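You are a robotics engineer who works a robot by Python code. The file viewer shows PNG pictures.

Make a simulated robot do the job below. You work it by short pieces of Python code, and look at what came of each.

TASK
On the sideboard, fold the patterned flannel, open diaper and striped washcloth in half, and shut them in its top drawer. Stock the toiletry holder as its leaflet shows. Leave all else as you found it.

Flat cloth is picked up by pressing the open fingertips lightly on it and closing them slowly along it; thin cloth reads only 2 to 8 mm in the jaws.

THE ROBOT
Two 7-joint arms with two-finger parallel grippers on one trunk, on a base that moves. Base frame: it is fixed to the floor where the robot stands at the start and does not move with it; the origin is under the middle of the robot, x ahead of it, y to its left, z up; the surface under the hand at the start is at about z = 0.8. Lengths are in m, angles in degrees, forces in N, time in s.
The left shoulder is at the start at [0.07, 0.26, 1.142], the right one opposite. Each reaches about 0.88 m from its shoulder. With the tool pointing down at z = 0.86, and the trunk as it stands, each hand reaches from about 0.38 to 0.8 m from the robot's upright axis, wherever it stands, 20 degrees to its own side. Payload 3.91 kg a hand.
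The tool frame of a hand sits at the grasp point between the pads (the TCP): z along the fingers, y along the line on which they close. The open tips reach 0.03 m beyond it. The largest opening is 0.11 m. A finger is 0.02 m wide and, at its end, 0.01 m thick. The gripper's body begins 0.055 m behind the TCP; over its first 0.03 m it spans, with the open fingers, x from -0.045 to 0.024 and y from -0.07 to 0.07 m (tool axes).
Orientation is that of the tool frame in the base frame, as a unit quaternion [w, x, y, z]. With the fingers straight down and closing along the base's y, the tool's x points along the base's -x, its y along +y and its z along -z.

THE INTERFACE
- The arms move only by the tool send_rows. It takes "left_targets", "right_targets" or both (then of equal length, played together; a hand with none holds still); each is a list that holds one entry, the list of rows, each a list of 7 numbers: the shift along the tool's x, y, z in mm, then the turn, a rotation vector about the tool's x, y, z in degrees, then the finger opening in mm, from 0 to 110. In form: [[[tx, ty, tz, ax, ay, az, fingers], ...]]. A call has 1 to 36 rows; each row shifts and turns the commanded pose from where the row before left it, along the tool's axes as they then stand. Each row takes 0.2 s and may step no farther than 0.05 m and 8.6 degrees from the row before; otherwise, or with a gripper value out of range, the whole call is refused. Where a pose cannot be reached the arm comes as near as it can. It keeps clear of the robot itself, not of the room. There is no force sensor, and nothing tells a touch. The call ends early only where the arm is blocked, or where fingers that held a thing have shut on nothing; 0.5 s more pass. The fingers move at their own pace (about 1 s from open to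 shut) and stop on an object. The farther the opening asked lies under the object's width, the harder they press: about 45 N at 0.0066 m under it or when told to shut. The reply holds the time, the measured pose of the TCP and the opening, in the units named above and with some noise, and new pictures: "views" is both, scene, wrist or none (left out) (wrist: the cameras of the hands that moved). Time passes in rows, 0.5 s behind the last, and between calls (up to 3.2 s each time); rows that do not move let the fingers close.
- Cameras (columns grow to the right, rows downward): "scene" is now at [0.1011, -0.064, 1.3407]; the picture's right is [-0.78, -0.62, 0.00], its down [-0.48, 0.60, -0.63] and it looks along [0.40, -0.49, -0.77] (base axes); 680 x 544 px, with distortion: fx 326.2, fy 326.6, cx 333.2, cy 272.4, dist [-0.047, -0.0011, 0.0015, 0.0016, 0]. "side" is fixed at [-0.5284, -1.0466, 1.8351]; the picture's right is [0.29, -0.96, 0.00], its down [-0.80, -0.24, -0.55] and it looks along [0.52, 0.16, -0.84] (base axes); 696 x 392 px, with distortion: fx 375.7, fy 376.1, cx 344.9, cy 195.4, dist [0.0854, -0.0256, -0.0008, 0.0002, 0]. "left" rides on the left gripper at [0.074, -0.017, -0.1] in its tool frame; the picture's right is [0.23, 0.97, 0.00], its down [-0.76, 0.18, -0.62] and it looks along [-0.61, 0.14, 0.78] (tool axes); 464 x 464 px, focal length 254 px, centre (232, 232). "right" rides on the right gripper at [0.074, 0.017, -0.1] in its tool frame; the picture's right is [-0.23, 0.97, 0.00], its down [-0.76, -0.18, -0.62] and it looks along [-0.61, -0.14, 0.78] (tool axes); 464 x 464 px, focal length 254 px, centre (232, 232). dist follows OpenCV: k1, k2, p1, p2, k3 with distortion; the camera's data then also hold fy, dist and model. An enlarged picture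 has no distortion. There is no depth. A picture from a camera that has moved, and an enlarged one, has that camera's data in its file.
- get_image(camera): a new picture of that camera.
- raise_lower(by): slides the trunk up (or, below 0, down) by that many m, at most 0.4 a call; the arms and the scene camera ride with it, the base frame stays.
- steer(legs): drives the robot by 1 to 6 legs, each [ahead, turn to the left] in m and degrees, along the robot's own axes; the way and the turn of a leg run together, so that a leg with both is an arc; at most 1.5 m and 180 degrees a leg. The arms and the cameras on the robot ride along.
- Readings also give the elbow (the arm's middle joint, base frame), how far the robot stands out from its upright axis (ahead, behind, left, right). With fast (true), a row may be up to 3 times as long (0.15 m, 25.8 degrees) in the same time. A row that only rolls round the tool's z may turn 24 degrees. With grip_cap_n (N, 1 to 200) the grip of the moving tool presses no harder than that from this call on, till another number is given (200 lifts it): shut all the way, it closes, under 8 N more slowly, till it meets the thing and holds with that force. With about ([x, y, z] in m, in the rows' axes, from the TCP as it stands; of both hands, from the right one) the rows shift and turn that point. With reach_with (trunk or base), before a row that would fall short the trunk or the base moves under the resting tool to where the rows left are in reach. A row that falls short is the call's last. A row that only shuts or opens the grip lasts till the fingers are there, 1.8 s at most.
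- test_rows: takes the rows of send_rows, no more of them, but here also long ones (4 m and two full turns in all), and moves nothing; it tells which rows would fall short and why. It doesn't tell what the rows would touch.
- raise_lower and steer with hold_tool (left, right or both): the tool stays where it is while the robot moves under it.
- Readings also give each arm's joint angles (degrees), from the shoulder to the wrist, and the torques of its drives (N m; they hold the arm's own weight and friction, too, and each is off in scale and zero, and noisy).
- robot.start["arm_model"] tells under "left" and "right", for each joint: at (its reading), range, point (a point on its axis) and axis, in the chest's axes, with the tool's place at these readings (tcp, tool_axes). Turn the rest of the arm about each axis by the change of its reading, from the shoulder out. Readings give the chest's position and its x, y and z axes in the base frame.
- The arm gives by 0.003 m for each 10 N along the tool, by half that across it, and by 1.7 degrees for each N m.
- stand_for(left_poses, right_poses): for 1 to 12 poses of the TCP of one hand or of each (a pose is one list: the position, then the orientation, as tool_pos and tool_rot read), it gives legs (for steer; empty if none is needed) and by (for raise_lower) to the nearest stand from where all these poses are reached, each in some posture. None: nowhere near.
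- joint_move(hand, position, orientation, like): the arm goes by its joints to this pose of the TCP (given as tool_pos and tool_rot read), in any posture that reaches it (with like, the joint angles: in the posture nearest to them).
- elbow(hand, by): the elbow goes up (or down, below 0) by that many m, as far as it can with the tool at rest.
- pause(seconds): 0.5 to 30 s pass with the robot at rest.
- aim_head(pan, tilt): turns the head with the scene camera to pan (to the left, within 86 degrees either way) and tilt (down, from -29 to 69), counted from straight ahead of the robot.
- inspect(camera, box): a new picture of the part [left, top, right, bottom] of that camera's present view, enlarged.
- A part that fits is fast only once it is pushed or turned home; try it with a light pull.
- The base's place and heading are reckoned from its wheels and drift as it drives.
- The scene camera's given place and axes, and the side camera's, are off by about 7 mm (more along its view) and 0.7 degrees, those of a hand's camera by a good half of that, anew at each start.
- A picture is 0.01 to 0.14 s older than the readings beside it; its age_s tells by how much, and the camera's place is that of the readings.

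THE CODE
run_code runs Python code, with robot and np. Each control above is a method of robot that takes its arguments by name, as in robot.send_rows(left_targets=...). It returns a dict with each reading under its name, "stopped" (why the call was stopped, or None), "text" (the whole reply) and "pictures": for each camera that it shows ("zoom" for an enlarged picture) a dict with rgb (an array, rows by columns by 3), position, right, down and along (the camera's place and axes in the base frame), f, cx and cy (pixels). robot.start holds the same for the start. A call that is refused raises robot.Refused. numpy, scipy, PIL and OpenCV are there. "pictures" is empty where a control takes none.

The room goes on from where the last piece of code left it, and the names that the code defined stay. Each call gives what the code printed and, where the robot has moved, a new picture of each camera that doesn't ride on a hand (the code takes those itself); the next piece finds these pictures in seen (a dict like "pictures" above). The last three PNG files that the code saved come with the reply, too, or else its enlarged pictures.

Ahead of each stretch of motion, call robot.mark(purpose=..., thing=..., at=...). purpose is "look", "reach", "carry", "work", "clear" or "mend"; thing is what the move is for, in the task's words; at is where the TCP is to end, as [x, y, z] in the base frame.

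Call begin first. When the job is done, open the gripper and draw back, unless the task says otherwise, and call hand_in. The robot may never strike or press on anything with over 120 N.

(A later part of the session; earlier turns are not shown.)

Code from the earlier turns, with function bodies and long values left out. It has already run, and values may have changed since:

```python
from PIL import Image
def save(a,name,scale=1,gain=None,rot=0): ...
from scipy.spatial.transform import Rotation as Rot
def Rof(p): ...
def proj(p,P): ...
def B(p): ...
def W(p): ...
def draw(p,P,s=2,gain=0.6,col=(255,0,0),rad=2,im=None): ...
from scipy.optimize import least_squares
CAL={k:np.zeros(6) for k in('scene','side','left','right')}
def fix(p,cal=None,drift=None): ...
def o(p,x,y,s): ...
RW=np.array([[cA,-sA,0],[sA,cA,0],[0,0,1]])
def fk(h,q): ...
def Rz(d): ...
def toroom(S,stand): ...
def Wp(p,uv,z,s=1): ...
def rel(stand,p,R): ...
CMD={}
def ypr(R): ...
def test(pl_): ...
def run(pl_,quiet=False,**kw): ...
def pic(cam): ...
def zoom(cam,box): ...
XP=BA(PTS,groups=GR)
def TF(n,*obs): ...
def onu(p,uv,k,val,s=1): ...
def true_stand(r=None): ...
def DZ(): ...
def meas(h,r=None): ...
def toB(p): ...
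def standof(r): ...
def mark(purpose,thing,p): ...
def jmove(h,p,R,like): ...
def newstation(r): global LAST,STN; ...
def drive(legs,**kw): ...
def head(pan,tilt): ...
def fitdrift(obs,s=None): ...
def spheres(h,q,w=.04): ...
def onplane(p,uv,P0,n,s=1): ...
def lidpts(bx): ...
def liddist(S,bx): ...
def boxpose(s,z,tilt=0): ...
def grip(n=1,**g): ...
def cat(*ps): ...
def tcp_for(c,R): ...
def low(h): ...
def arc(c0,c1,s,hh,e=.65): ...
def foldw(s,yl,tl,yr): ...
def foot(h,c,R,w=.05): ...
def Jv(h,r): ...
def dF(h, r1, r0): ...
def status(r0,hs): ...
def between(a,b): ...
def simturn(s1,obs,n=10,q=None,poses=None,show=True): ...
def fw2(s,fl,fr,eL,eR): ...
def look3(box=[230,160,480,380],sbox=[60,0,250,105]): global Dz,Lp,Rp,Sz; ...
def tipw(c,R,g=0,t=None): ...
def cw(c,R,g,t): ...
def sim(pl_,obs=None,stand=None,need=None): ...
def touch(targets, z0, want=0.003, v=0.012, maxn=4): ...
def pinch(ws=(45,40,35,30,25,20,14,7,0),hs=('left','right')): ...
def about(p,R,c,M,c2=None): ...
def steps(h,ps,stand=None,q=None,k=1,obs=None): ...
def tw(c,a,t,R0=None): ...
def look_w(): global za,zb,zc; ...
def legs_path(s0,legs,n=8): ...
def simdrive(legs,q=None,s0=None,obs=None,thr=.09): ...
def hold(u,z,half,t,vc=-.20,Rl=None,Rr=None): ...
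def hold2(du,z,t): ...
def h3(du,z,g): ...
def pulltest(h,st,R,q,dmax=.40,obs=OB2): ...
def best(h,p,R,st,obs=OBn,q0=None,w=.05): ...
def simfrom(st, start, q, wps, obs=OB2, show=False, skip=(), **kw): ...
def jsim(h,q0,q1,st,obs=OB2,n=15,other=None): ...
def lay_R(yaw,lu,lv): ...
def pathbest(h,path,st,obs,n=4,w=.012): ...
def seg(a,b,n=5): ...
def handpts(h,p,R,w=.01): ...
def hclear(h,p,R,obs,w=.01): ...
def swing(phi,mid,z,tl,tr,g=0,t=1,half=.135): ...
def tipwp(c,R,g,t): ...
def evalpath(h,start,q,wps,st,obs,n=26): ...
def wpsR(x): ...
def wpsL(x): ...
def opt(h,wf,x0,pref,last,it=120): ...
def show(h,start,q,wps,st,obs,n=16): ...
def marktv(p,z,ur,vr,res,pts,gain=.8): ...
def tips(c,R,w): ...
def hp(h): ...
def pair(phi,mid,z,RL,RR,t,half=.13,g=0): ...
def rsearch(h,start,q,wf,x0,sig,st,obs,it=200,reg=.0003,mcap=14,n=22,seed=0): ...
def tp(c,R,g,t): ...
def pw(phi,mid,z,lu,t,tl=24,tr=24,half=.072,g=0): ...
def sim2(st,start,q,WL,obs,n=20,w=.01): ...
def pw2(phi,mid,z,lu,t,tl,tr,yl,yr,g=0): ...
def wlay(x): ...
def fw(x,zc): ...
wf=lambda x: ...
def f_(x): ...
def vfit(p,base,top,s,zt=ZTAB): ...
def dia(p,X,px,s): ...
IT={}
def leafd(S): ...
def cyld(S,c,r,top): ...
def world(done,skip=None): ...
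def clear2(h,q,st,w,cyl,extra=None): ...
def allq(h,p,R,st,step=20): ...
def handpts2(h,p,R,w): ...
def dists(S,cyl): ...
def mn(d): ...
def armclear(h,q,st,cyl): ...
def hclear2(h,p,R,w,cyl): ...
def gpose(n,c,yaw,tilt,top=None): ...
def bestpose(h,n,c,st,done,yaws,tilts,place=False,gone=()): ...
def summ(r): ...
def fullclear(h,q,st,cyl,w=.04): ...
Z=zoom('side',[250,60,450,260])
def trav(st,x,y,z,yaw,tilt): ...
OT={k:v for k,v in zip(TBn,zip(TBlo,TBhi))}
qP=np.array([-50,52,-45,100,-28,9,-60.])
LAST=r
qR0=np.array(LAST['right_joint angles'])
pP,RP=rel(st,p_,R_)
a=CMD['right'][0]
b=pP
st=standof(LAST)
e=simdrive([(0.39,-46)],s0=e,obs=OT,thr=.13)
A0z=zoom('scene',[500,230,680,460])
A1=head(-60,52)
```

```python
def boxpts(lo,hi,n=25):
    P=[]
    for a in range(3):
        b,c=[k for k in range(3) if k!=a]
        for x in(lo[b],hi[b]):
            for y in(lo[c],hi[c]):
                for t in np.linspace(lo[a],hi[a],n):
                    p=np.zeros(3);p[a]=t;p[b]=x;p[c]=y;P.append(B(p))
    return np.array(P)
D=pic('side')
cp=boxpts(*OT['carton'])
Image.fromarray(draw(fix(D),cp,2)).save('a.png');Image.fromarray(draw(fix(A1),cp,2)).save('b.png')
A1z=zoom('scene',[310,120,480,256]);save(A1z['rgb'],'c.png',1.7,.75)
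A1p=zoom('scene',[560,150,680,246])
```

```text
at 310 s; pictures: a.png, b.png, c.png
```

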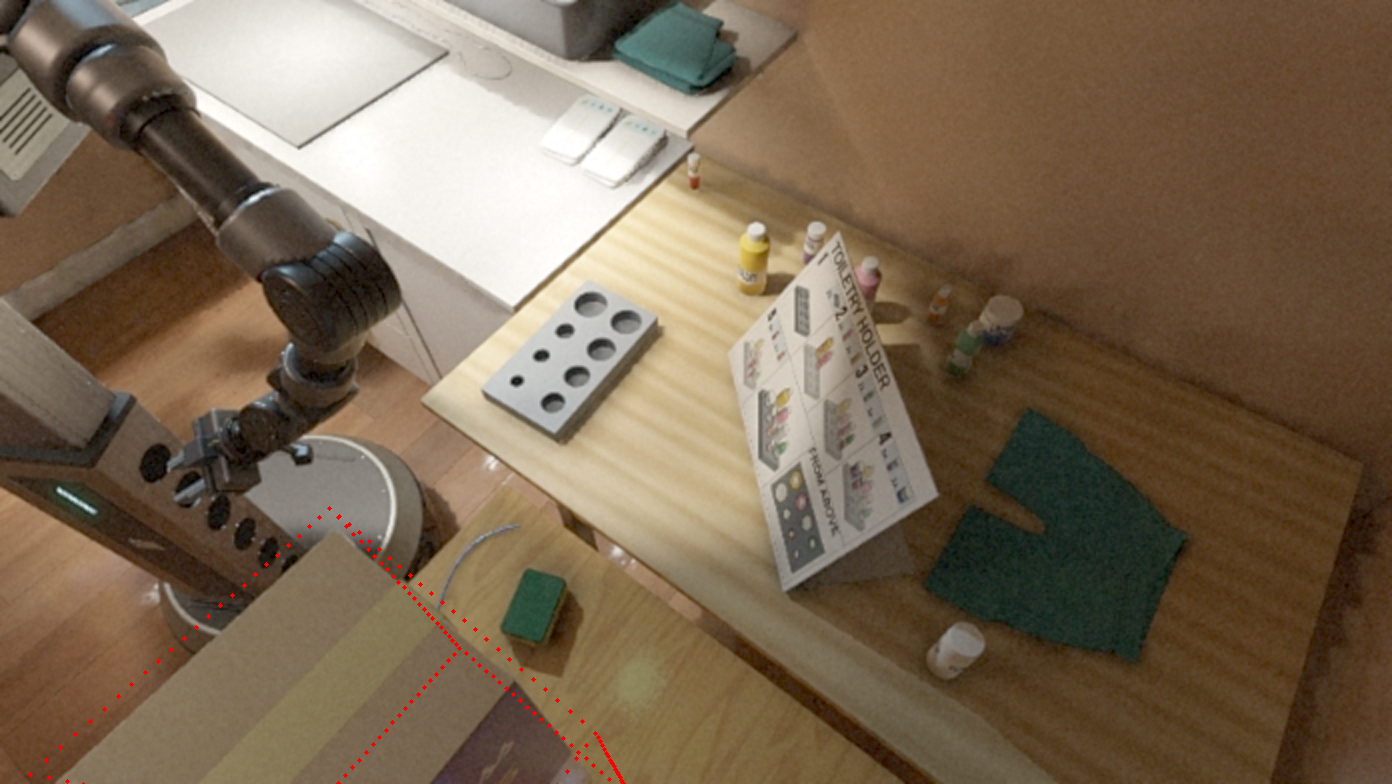

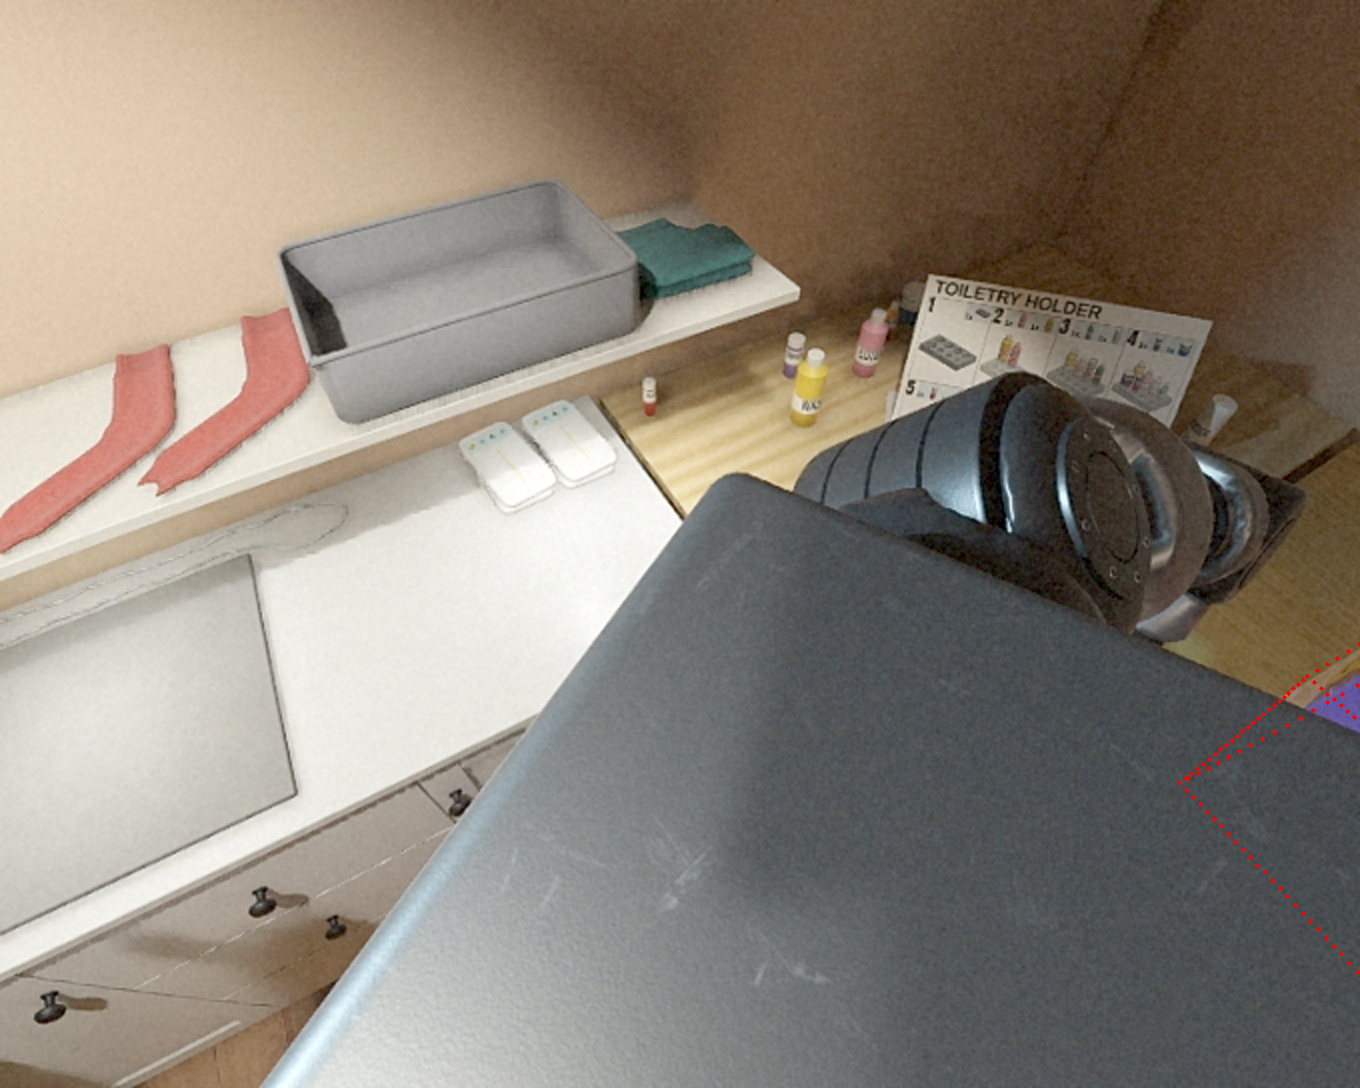

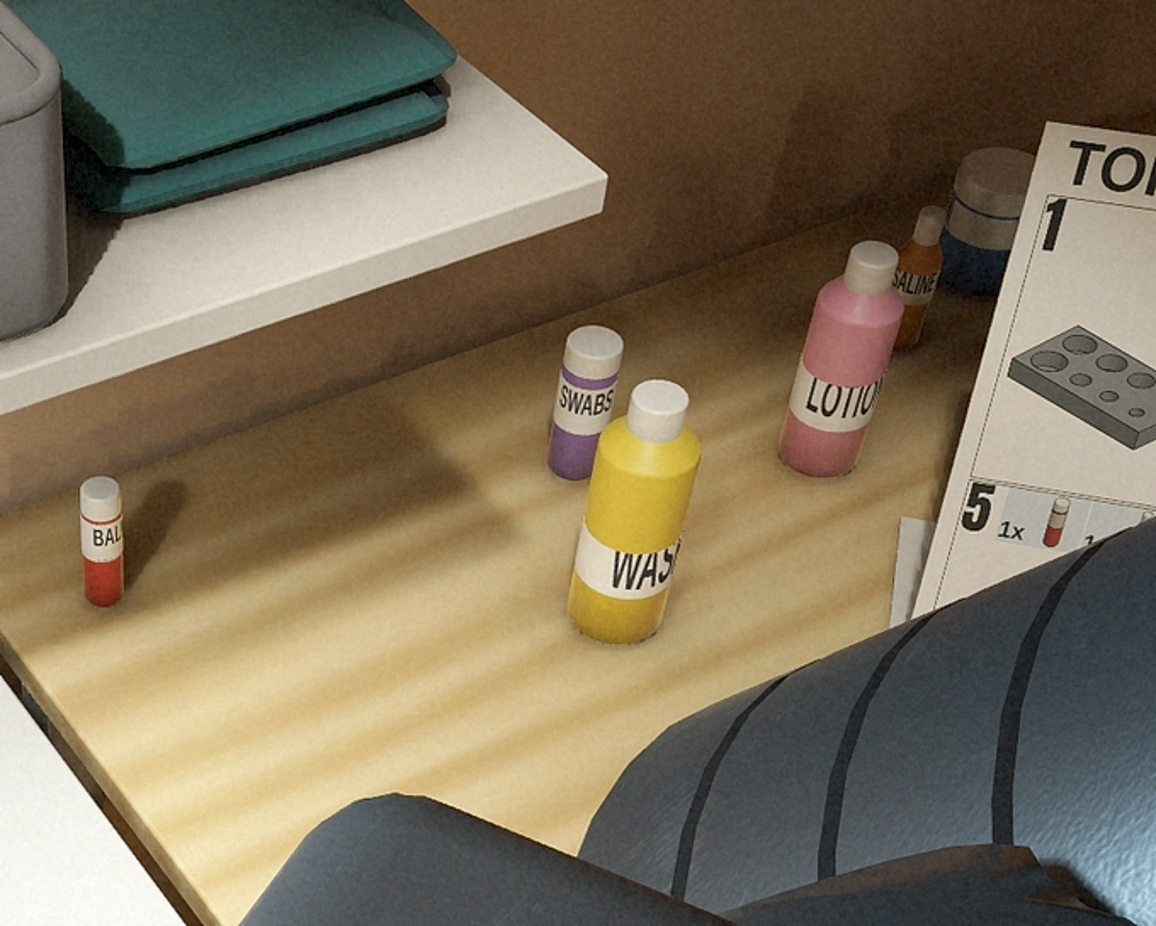

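```python
sd={'balm':(684,70),'wash':(806,210),'swabs':(924,207),'lotion':(1029,275),'saline':(1174,325),'cream':(1283,366)}
sc={'balm':(100,486),'swabs':(594,338),'wash':(660,395),'lotion':(873,253),'saline':(931,212),'cream':(998,167)}
for n in sd:TF(n,o(Z,*sd[n],2),o(A1z,*sc[n],1.7));print('    old',IT[n])
mark('reach','lotion',[.70,-.84,1.0])
A2=drive([(0,-63)])
A2=head(-25,62);save(A2['rgb'],'a.png',2,.7)
```

```text
balm [ 0.8193 -0.4654  0.8731] [0.0022, 0.0022]
    old [ 0.8289 -0.4594  0.86  ]
wash [ 0.6718 -0.7047  0.9399] [0.003, 0.003]
    old [ 0.6775 -0.7016  0.9304]
swabs [ 0.7901 -0.76    0.8829] [0.0028, 0.0028]
    old [ 0.7995 -0.757   0.8669]
lotion [ 0.7298 -0.892   0.929 ] [0.0028, 0.0028]
    old [ 0.734 -0.891  0.92 ]
saline [ 0.7966 -1.0069  0.8832] [0.0029, 0.0029]
    old [ 0.8043 -1.0075  0.8701]
cream [ 0.8325 -1.0994  0.864 ] [0.0056, 0.0056]
    old [ 0.838  -1.1046  0.8518]
t 313.4 stopped None stand [ -0.12   -0.034 -31.856   1.41 ]
  left [ 0.4472 -0.1032  1.1213] [-42.2  30.1  -0.2] err [0. 0. 0.] 0.0 grip 0.0483 
     q [  96.2   41.8 -111.3  124.5  -61.7  -33.9  -23. ] elb [0.43 0.18 1.43] shelf 0.12 
     tq [18.7, 0.09, 7.84, 0.26, 0.44, -0.46, -0.06]
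  right [-0.3822 -0.1388  0.8757] [ 74.6  57.  160.7] err [0. 0. 0.] 0.0 grip 0.0397 
     q [-49.7  52.7 -46.1 100.6 -26.9   8.9 -59.2] elb [-0.52 -0.45  1.23] chest 0.196 
     tq [-9.81, 8.12, -2.56, 4.03, -1.1, 0.58, -0.01]
at 315 s; pictures: scene, side, a.png
```

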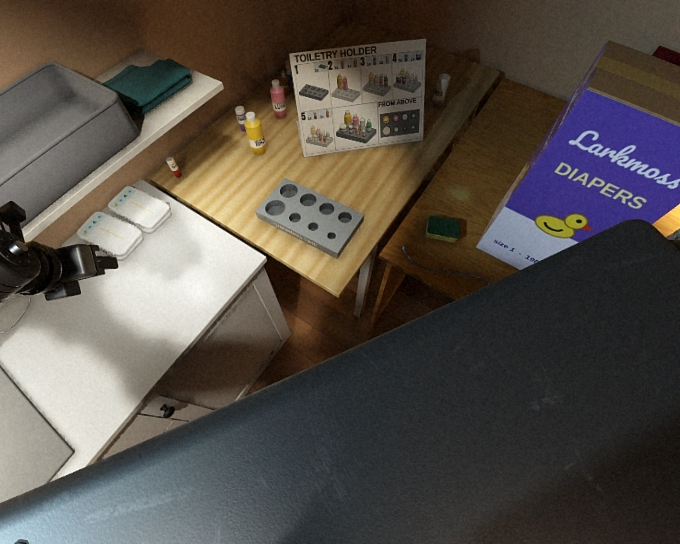

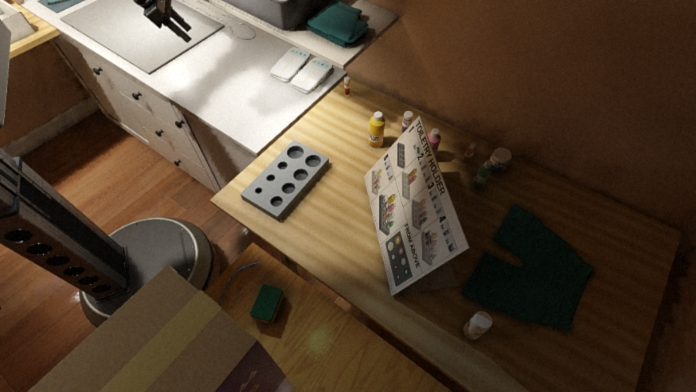

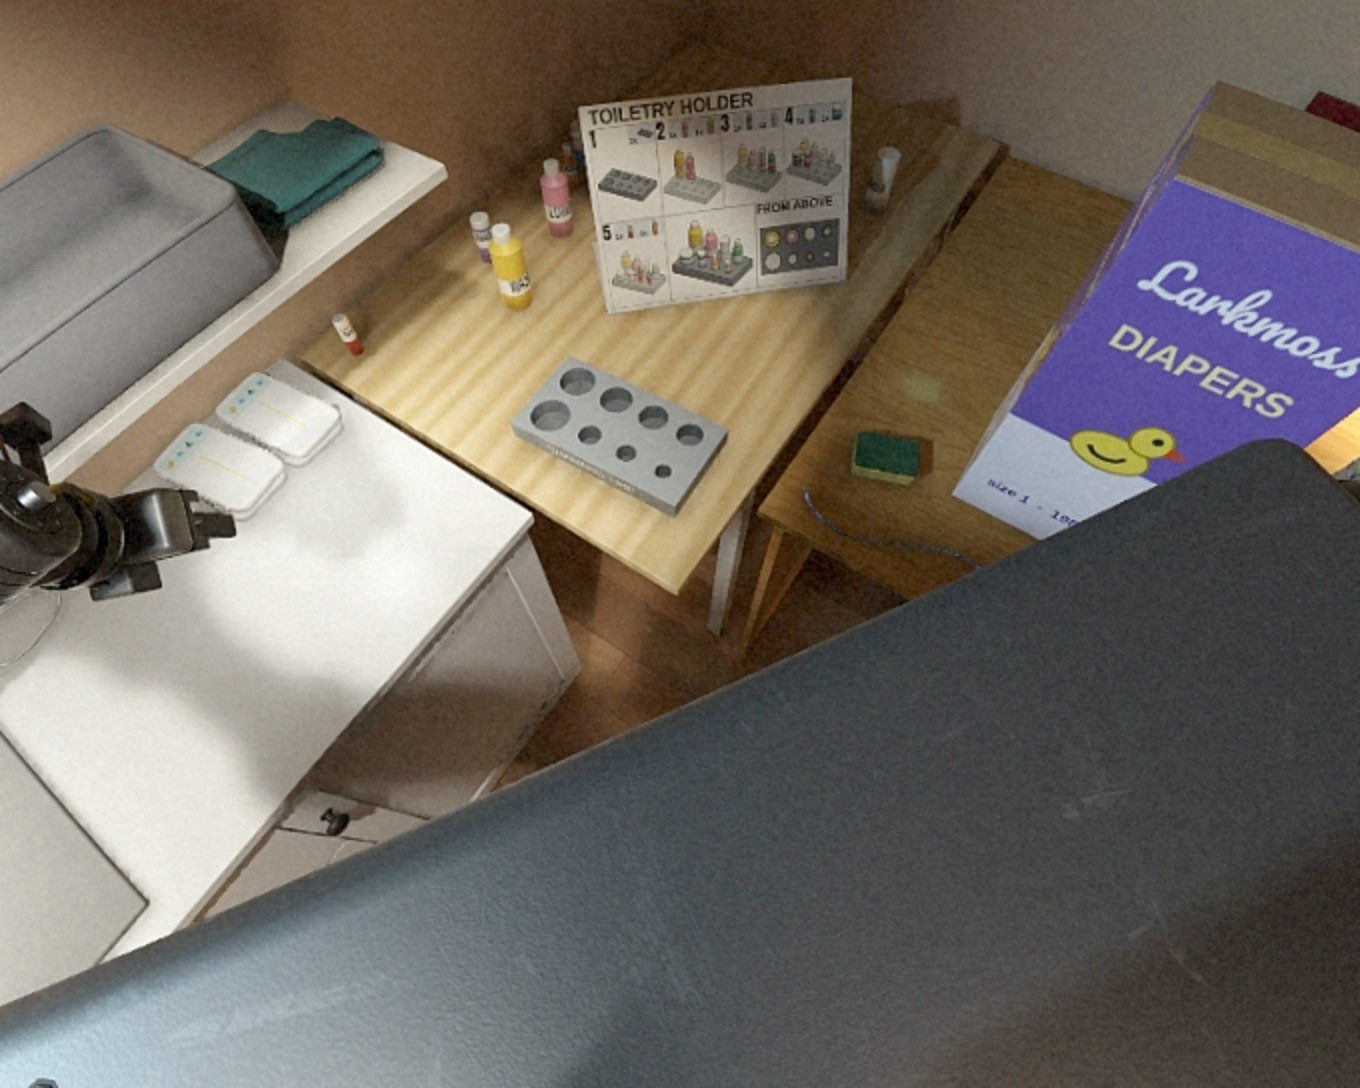

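```python
A2l=zoom('scene',[280,30,440,165]);save(A2l['rgb'],'a.png',2.2,.8)
A2f=zoom('scene',[240,230,440,390]);save(A2f['rgb'],'b.png',1.7,.55)
A2h=zoom('scene',[240,165,380,277]);save(A2h['rgb'],'c.png',1.7)
A2b=zoom('scene',[150,50,330,194])
```

```text
at 315 s; pictures: a.png, b.png, c.png
```

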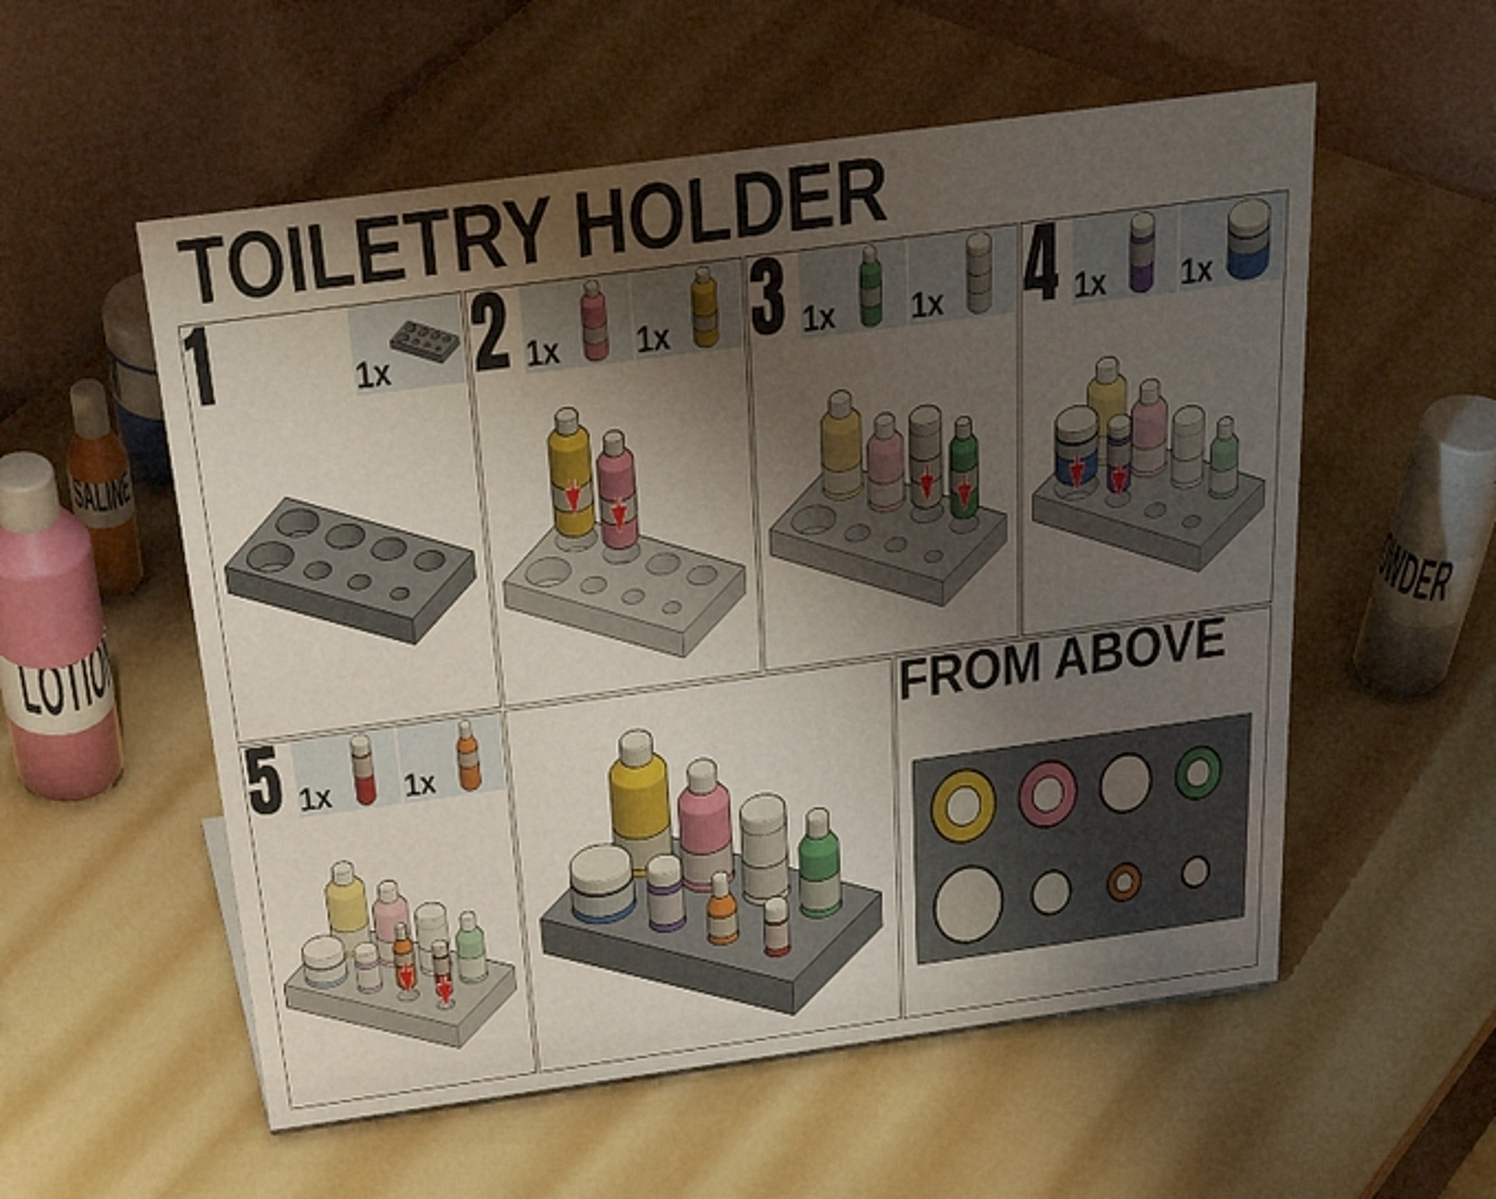

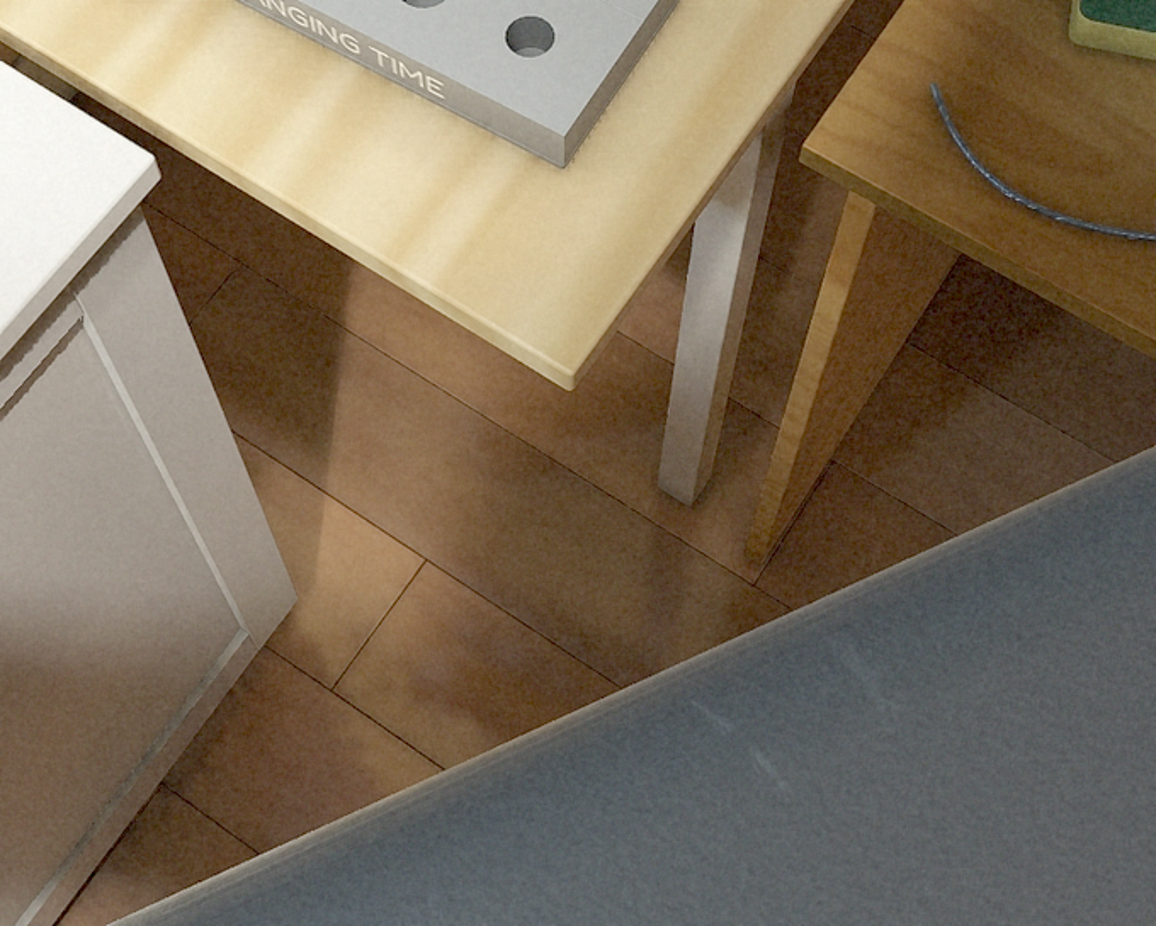

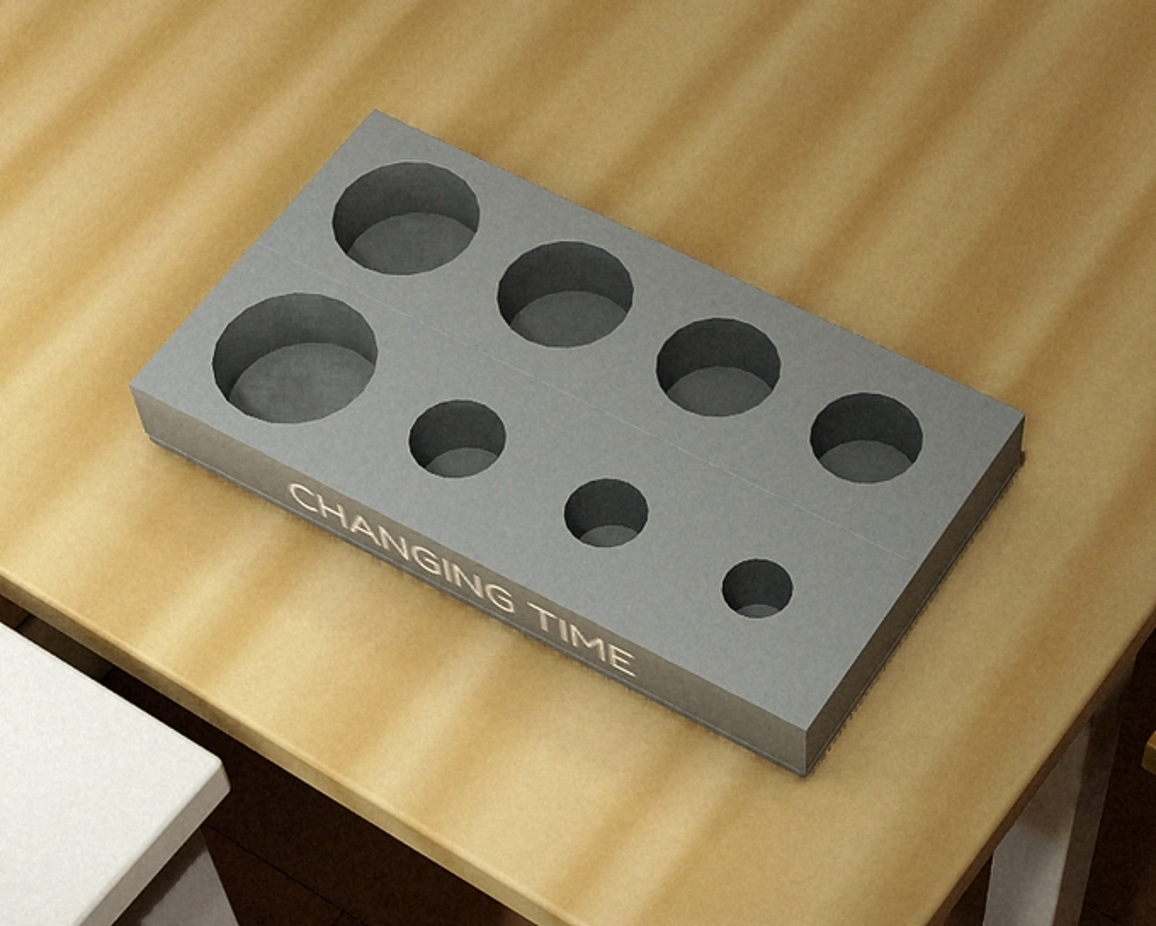

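```python
for k in XP:print(k,W(XP[k]).round(4))
fitdrift([('shelf',o(A2,445,167,2)),('sbNR',o(A2f,155,157,1.7)),('matNR',o(A2,149,902,2)),('kR',o(A2,334,822,2))])
for n,uv in {'sb foot':(298,597),'sb door foot':(262,648),'leg a':(659,487),'leg b':(692,505),'leg c':(710,480),'desk a':(742,566),'desk b':(762,573)}.items():print(n,Wp(A2f,uv,0,1.7).round(3))
print('tabcorner',Wp(A2f,(571,377),.80,1.7),'desk corner',Wp(A2f,(802,147),.78,1.7))
print(CAL)
```

```text
wNL [ 0.4039 -0.12    0.8023]
wFL [ 0.6243 -0.1038  0.8028]
wFR [ 0.6398 -0.324   0.8034]
wNR [ 0.4209 -0.3402  0.8045]
dNR [ 0.4065 -0.0215  0.8019]
dNL [0.4055 0.1784 0.8022]
dFR [ 0.757  -0.0201  0.802 ]
shelf [ 0.6174 -0.5999  1.1173]
balm [ 0.8176 -0.4669  0.8724]
k1 [0.3617 0.3609 0.6548]
k2 [0.3607 0.363  0.4151]
k3 [0.3603 0.362  0.178 ]
kR [0.3593 0.0808 0.6583]
kL [0.3575 0.6352 0.6551]
matNL [0.4112 0.8407 0.802 ]
ironpad [0.4278 0.8942 0.8005]
flNR [0.4423 0.3093 0.8146]
sbFR [ 0.9232 -0.3896  0.7978]
dFL [0.7573 0.1802 0.8015]
flFR [0.7987 0.3046 0.813 ]
flFL [0.8075 0.7785 0.8123]
matNR [0.4117 0.2379 0.8031]
matFR [0.8356 0.2428 0.8029]
sbFL [0.9123 1.107  0.7961]
sbNR [ 0.3735 -0.3922  0.7962]
b1 [0.794  0.36   0.8094]
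b2 [0.6537 0.3225 0.8082]
b3 [0.5212 0.3953 0.8085]
b4 [0.5026 0.3201 0.8105]
b5 [0.4577 0.3587 0.8119]
drift [0.0155 0.0011] 1.069775902584247 res [-0.2 -1.6  0.2 -0.  -2.1  0.1  0.9  0.2] stand [ -0.127  -0.036 -30.83    1.41 ]
sb foot [ 0.404 -0.394  0.   ]
sb door foot [ 0.402 -0.34   0.   ]
leg a [ 0.2   -0.658  0.   ]
leg b [ 0.166 -0.661 -0.   ]
leg c [ 0.165 -0.69   0.   ]
desk a [ 0.099 -0.638  0.   ]
desk b [ 0.081 -0.643  0.   ]
tabcorner [ 0.1378 -0.4097  0.8   ] desk corner [ 0.1177 -0.5871  0.78  ]
{'scene': array([0.0082, 0.0078, 0.0097, 0.0023, 0.0007, 0.0034]), 'side': array([-0.0039, -0.0055, -0.0064,  0.0002, -0.0019, -0.011 ]), 'left': array([ 0.0005, -0.0062,  0.0029, -0.0025, -0.0029, -0.0043]), 'right': array([-0.0003,  0.0036,  0.0053,  0.0058,  0.0039,  0.0023])}
at 315 s; pictures: none, as the robot has not moved
```

```python
st=standof(LAST);Db=zoom('side',[0,130,260,350])
im=None
for z,col in((.03,(255,0,0)),(.15,(0,255,0)),(.27,(0,128,255))):
    c=[B([st[0]+.28*np.cos(a),st[1]+.28*np.sin(a),z]) for a in np.linspace(0,6.28,70)]
    im=draw(fix(Db),np.array(c),2,.6,col,2,im)
Image.fromarray(im).save('a.png');print(LAST['stands out'],LAST['robot x, y, heading'],LAST['chest position'])
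```

```text
[0.55, 0.28, 0.57, 0.63] [-0.1492, 0.0128, -52.0] [-0.147, 0.0118, 1.4102]
at 315 s; pictures: a.png
```

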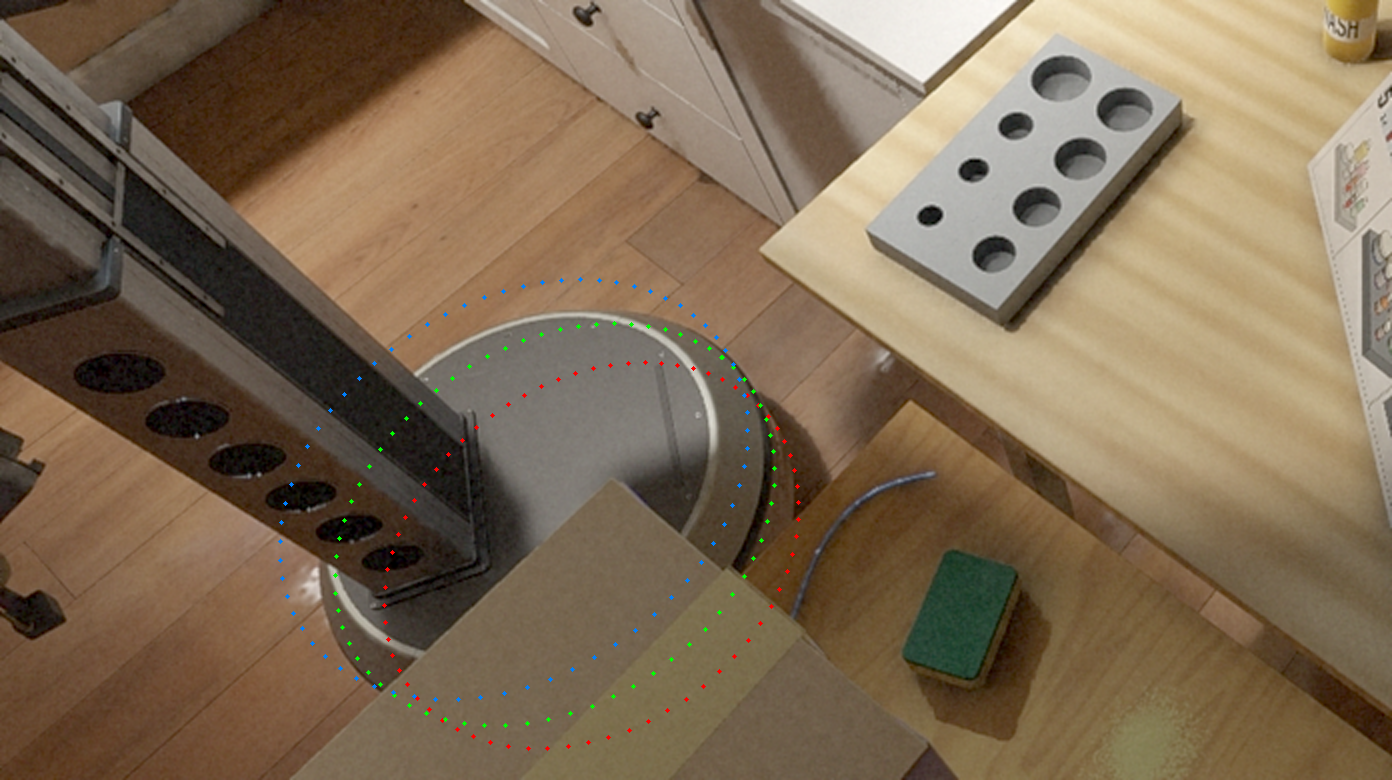

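```python
from scipy.ndimage import map_coordinates,gaussian_filter
Dh=zoom('side',[225,125,345,235])
HN=['cream','swabs','saline','balm','wash','lotion','powder','oil']
def gray(p,sig=.7):
    a=np.array(p['rgb']).astype(float);return gaussian_filter(a,(sig,sig,0))
def edges(p,uv,nrm,rng=6,pol=None,img=None):
    # strongest colour step along the normal; returns points and strengths
    a=gray(p) if img is None else img;t=np.arange(-rng,rng+.01,.25);X=uv[:,None,:]+t[None,:,None]*nrm[:,None,:]
    v=np.stack([map_coordinates(a[...,c],[X[...,1],X[...,0]],order=1,mode='nearest') for c in range(3)],-1)
    d=v[:,4:]-v[:,:-4];g=np.linalg.norm(d,axis=2) if pol is None else np.maximum(pol*d.mean(2),0)*1.73;tt=t[2:-2]
    k=g.argmax(1);out=[]
    for i,j in enumerate(k):
        w=np.clip(g[i]-.6*g[i,j],0,None)*(abs(tt-tt[j])<2.0);out.append((w@tt)/max(w.sum(),1e-9))
    s=g.max(1)*((k>0)&(k<len(tt)-1));H,W_=a.shape[:2];s=s*((uv[:,0]>rng)&(uv[:,0]<W_-rng)&(uv[:,1]>rng)&(uv[:,1]<H-rng))
    return uv+np.array(out)[:,None]*nrm,s
def Wn(P):return np.array(P)@RW
def Bn(P):return np.array(P)@RW.T
print(np.allclose(Bn([[1,2,3.]])[0],B([1,2,3.])))
save(Dh['rgb'],'a.png',2)
for n,uv in {'c0':(130,386),'c1':(375,110),'c2':(1025,415),'c3':(806,730)}.items():print(n,Wp(A2h,uv,.83,1.7).round(4))
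```

```text
True
c0 [ 0.4829 -0.4808  0.83  ]
c1 [ 0.4927 -0.633   0.83  ]
c2 [ 0.2129 -0.6512  0.83  ]
c3 [ 0.2035 -0.4999  0.83  ]
at 315 s; pictures: a.png
```

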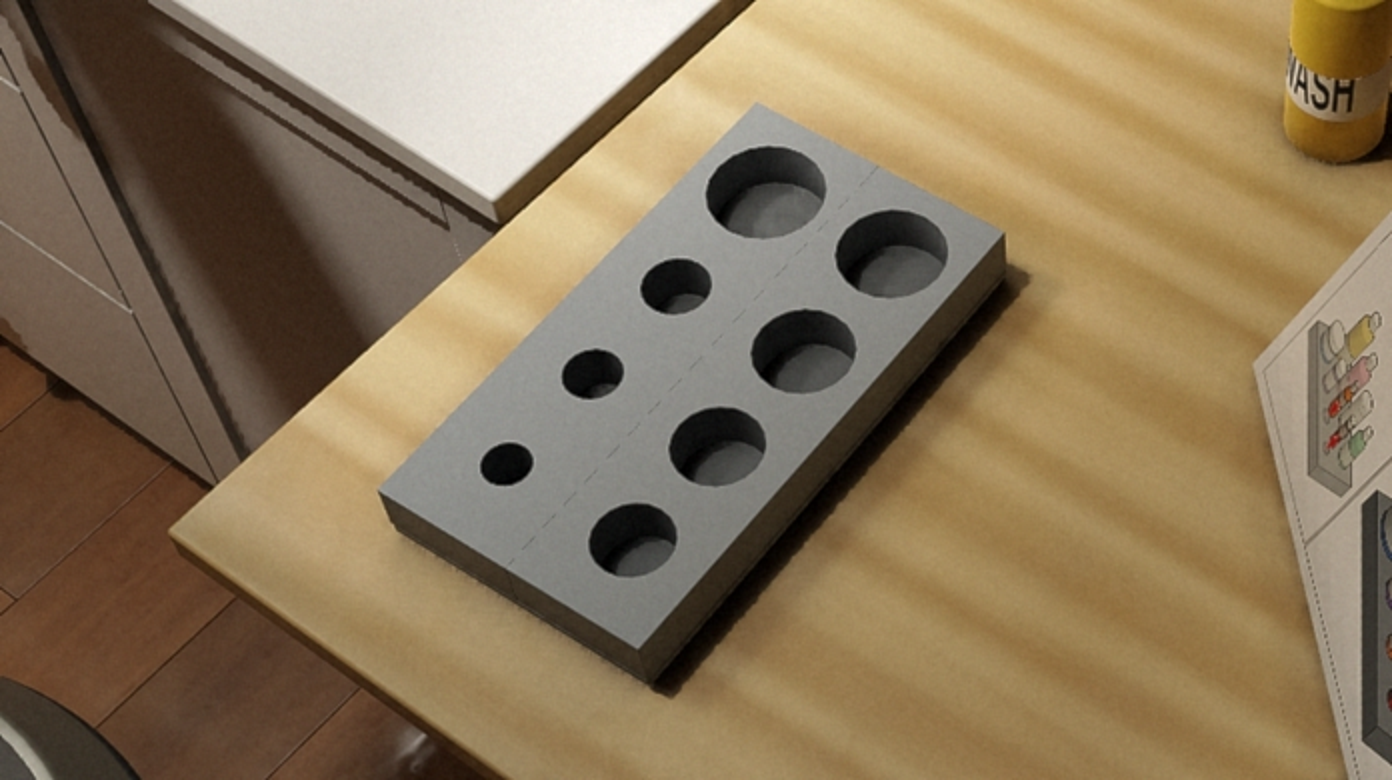

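```python
cs={'c0':((130,386),(757,102)),'c1':((375,110),(1005,233)),'c2':((1025,415),(640,647)),'c3':((806,730),(379,491))}
C={n:TF(n,o(A2h,*a,1.7),o(Dh,*b,2)) for n,(a,b) in cs.items()}
TF('tabcorner',o(A2f,571,377,1.7),o(Dh,169,530,2));TF('foot c3',o(A2h,805,773,1.7),o(Dh,391,524,2))
zt=np.mean([c[2] for c in C.values()])
hp={'cream':(295,357),'swabs':(457,438),'saline':(606,512),'balm':(757,588),'wash':(406,218),'lotion':(565,294),'powder':(718,367),'oil':(866,437)}
c4=np.array([Wp(A2h,cs[n][0],zt,1.7) for n in cs]);cen=c4.mean(0);ex=(c4[0]+c4[1]-c4[2]-c4[3])/2;yaw=np.degrees(np.arctan2(ex[1],ex[0]));print(cen,yaw,np.linalg.norm(ex),np.linalg.norm(c4[0]-c4[1]),np.linalg.norm(c4[2]-c4[3]))
HD=dict(zip(HN,[59.5,34,29,24,55,50,45,40]))
HM={n:np.array([*(Rz(yaw).T@(Wp(A2h,hp[n],zt,1.7)-cen))[:2],HD[n]/2000]) for n in HN};HS=np.array([np.linalg.norm(ex)/2,np.linalg.norm(c4[0]-c4[1])/2])
HP=np.array([cen[0],cen[1],zt,yaw])
def hcurves(HM,HS,names=None,n=48,rect=True):
    P=[];N=[];a=np.arange(n)*2*np.pi/n;U=np.stack([np.cos(a),np.sin(a),0*a],1);lab=[]
    for k in (HN if names is None else names):P.append(U*HM[k][2]+[HM[k][0],HM[k][1],0]);N.append(np.stack([-U[:,1],U[:,0],0*a],1));lab+=[k]*n
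    if rect:
        t=np.linspace(-.92,.92,30)
        for s in(-1,1):
            P.append(np.stack([t*HS[0],0*t+s*HS[1],0*t],1));N.append(np.tile([-s,0,0.],(30,1)));P.append(np.stack([0*t+s*HS[0],t*HS[1],0*t],1));N.append(np.tile([0,s,0.],(30,1)));lab+=['e']*60
    return np.vstack(P),np.vstack(N),np.array(lab)
def hw(P,HP):return P@Rz(HP[3]).T+HP[:3]
def nudge(f,e):
    q=dict(f);R=Rof(f);q['position']=np.array(f['position'])+R.T@e[3:];q['right'],q['down'],q['along']=Rot.from_rotvec(e[:3]).as_matrix()@R;return q
def pn(f,P,T):
    uv=proj(f,Bn(P));d=proj(f,Bn(P+T*1e-4))-uv;d/=np.linalg.norm(d,axis=1)[:,None];return uv,np.stack([d[:,1],-d[:,0]],1)
pics=[A2h,Dh];E=[np.zeros(6),np.zeros(6)]
def unpack(x):return {n:x[3*i:3*i+3] for i,n in enumerate(HN)},x[24:26],[x[26:32],x[32:38]]
x=np.concatenate([np.concatenate([HM[n] for n in HN]),HS,np.zeros(12)])
for it,rg in enumerate((9,5,3)):
    hm,hs,E=unpack(x);P,T,lab=hcurves(hm,hs);OBS_=[]
    for p,e in zip(pics,E):
        uv,nr=pn(nudge(fix(p),e),hw(P,HP),T@Rz(HP[3]).T);m,s=edges(p,uv,nr,rg);OBS_.append((m,nr,s>10))
    def res(x):
        hm,hs,E=unpack(x);P,T,_=hcurves(hm,hs);r=[]
        for p,e,(m,nr,ok) in zip(pics,E,OBS_):r.append((((proj(nudge(fix(p),e),Bn(hw(P,HP)))-m)*nr).sum(1)*ok)/.3)
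        return np.concatenate(r+[E[0][:3]/.002,E[0][3:]/.002,E[1][:3]/.01,E[1][3:]/.01])
    sol=least_squares(res,x,loss='cauchy',x_scale=.001);x=sol.x;print(np.median(abs(sol.fun))*.3)
HM,HS,E=unpack(x.copy())
for n in HN:print(n,(HM[n]*[1000,1000,2000]).round(2))
print(HS*2000,E,HP)
P,T,_=hcurves(HM,HS);Image.fromarray(draw(nudge(fix(A2h),E[0]),Bn(hw(P,HP)),2,.8,rad=1)).save('a.png')
```

```text
c0 [ 0.4814 -0.4796  0.8327] [0.0003, 0.0003]
c1 [ 0.4905 -0.6314  0.8322] [0.0005, 0.0005]
c2 [ 0.2105 -0.6478  0.8346] [0.0008, 0.0008]
c3 [ 0.2008 -0.4973  0.8348] [0.001, 0.001]
tabcorner [ 0.1382 -0.4103  0.7981] [0.0001, 0.0001]
foot c3 [ 0.2005 -0.4967  0.8074] [0.0012, 0.0012]
[ 0.3461 -0.5641  0.8336] 3.8089992933781196 0.2788582929061347 0.15185799291821667 0.15091067228421087
0.12809817559424932
0.10871185882778907
0.10807731604182083
cream [96.2  35.89 58.73]
swabs [26.08 35.89 33.91]
saline [-36.    35.9   28.94]
balm [-97.11  35.91  23.99]
wash [ 99.05 -38.09  54.13]
lotion [ 29.   -38.11  49.2 ]
powder [-36.09 -38.11  44.24]
oil [-97.17 -38.1   39.32]
[280.3836 152.0867] [array([-0.0027,  0.0026,  0.0012,  0.0031,  0.003 ,  0.    ]), array([ 0.0009,  0.0078,  0.0088,  0.011 , -0.0035,  0.006 ])] [ 0.3461 -0.5641  0.8336  3.809 ]
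at 315 s; pictures: a.png
```

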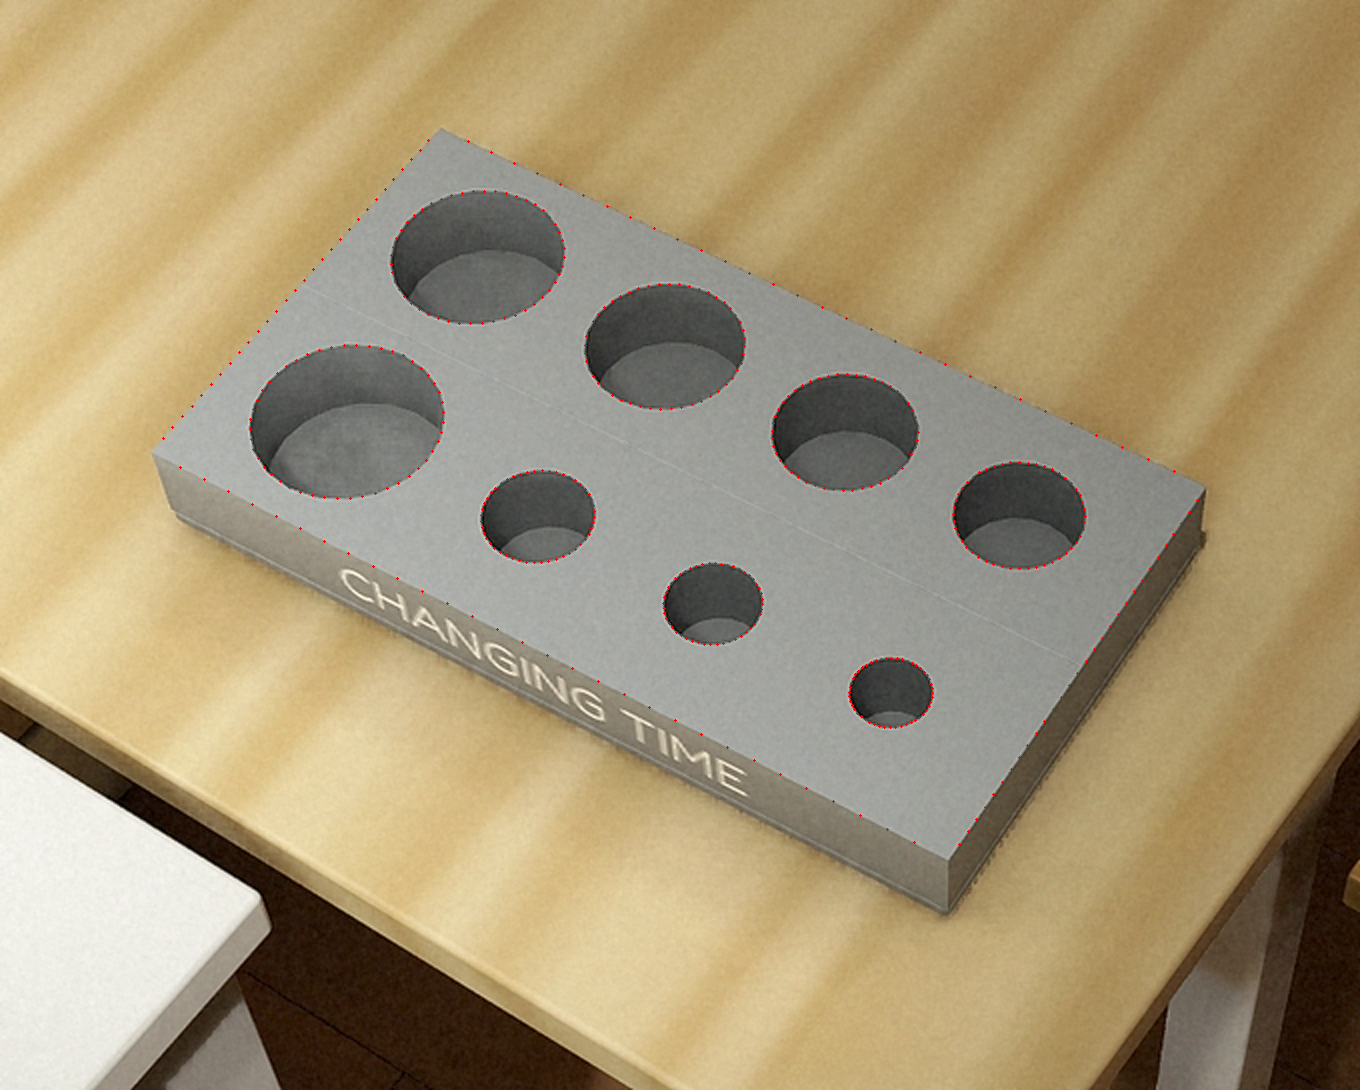

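```python
HM={n:np.array([x,y,HM[n][2]]) for n,(x,y) in zip(HN,[(.0962,.036),(.0261,.036),(-.036,.036),(-.0971,.036),(.0991,-.038),(.029,-.038),(-.036,-.038),(-.0971,-.038)])};HS=np.array([.1402,.076])
HP0=HP.copy()
A2w=zoom('scene',[205,70,315,158]);save(A2w['rgb'],'a.png',2,.75)
Dw=zoom('side',[335,70,451,160]);save(Dw['rgb'],'b.png',2,.7)
Df=zoom('side',[420,120,536,200]);save(Df['rgb'],'c.png',2,.5)
Dp=zoom('side',[420,290,536,355])
```

```text
at 315 s; pictures: a.png, b.png, c.png
```

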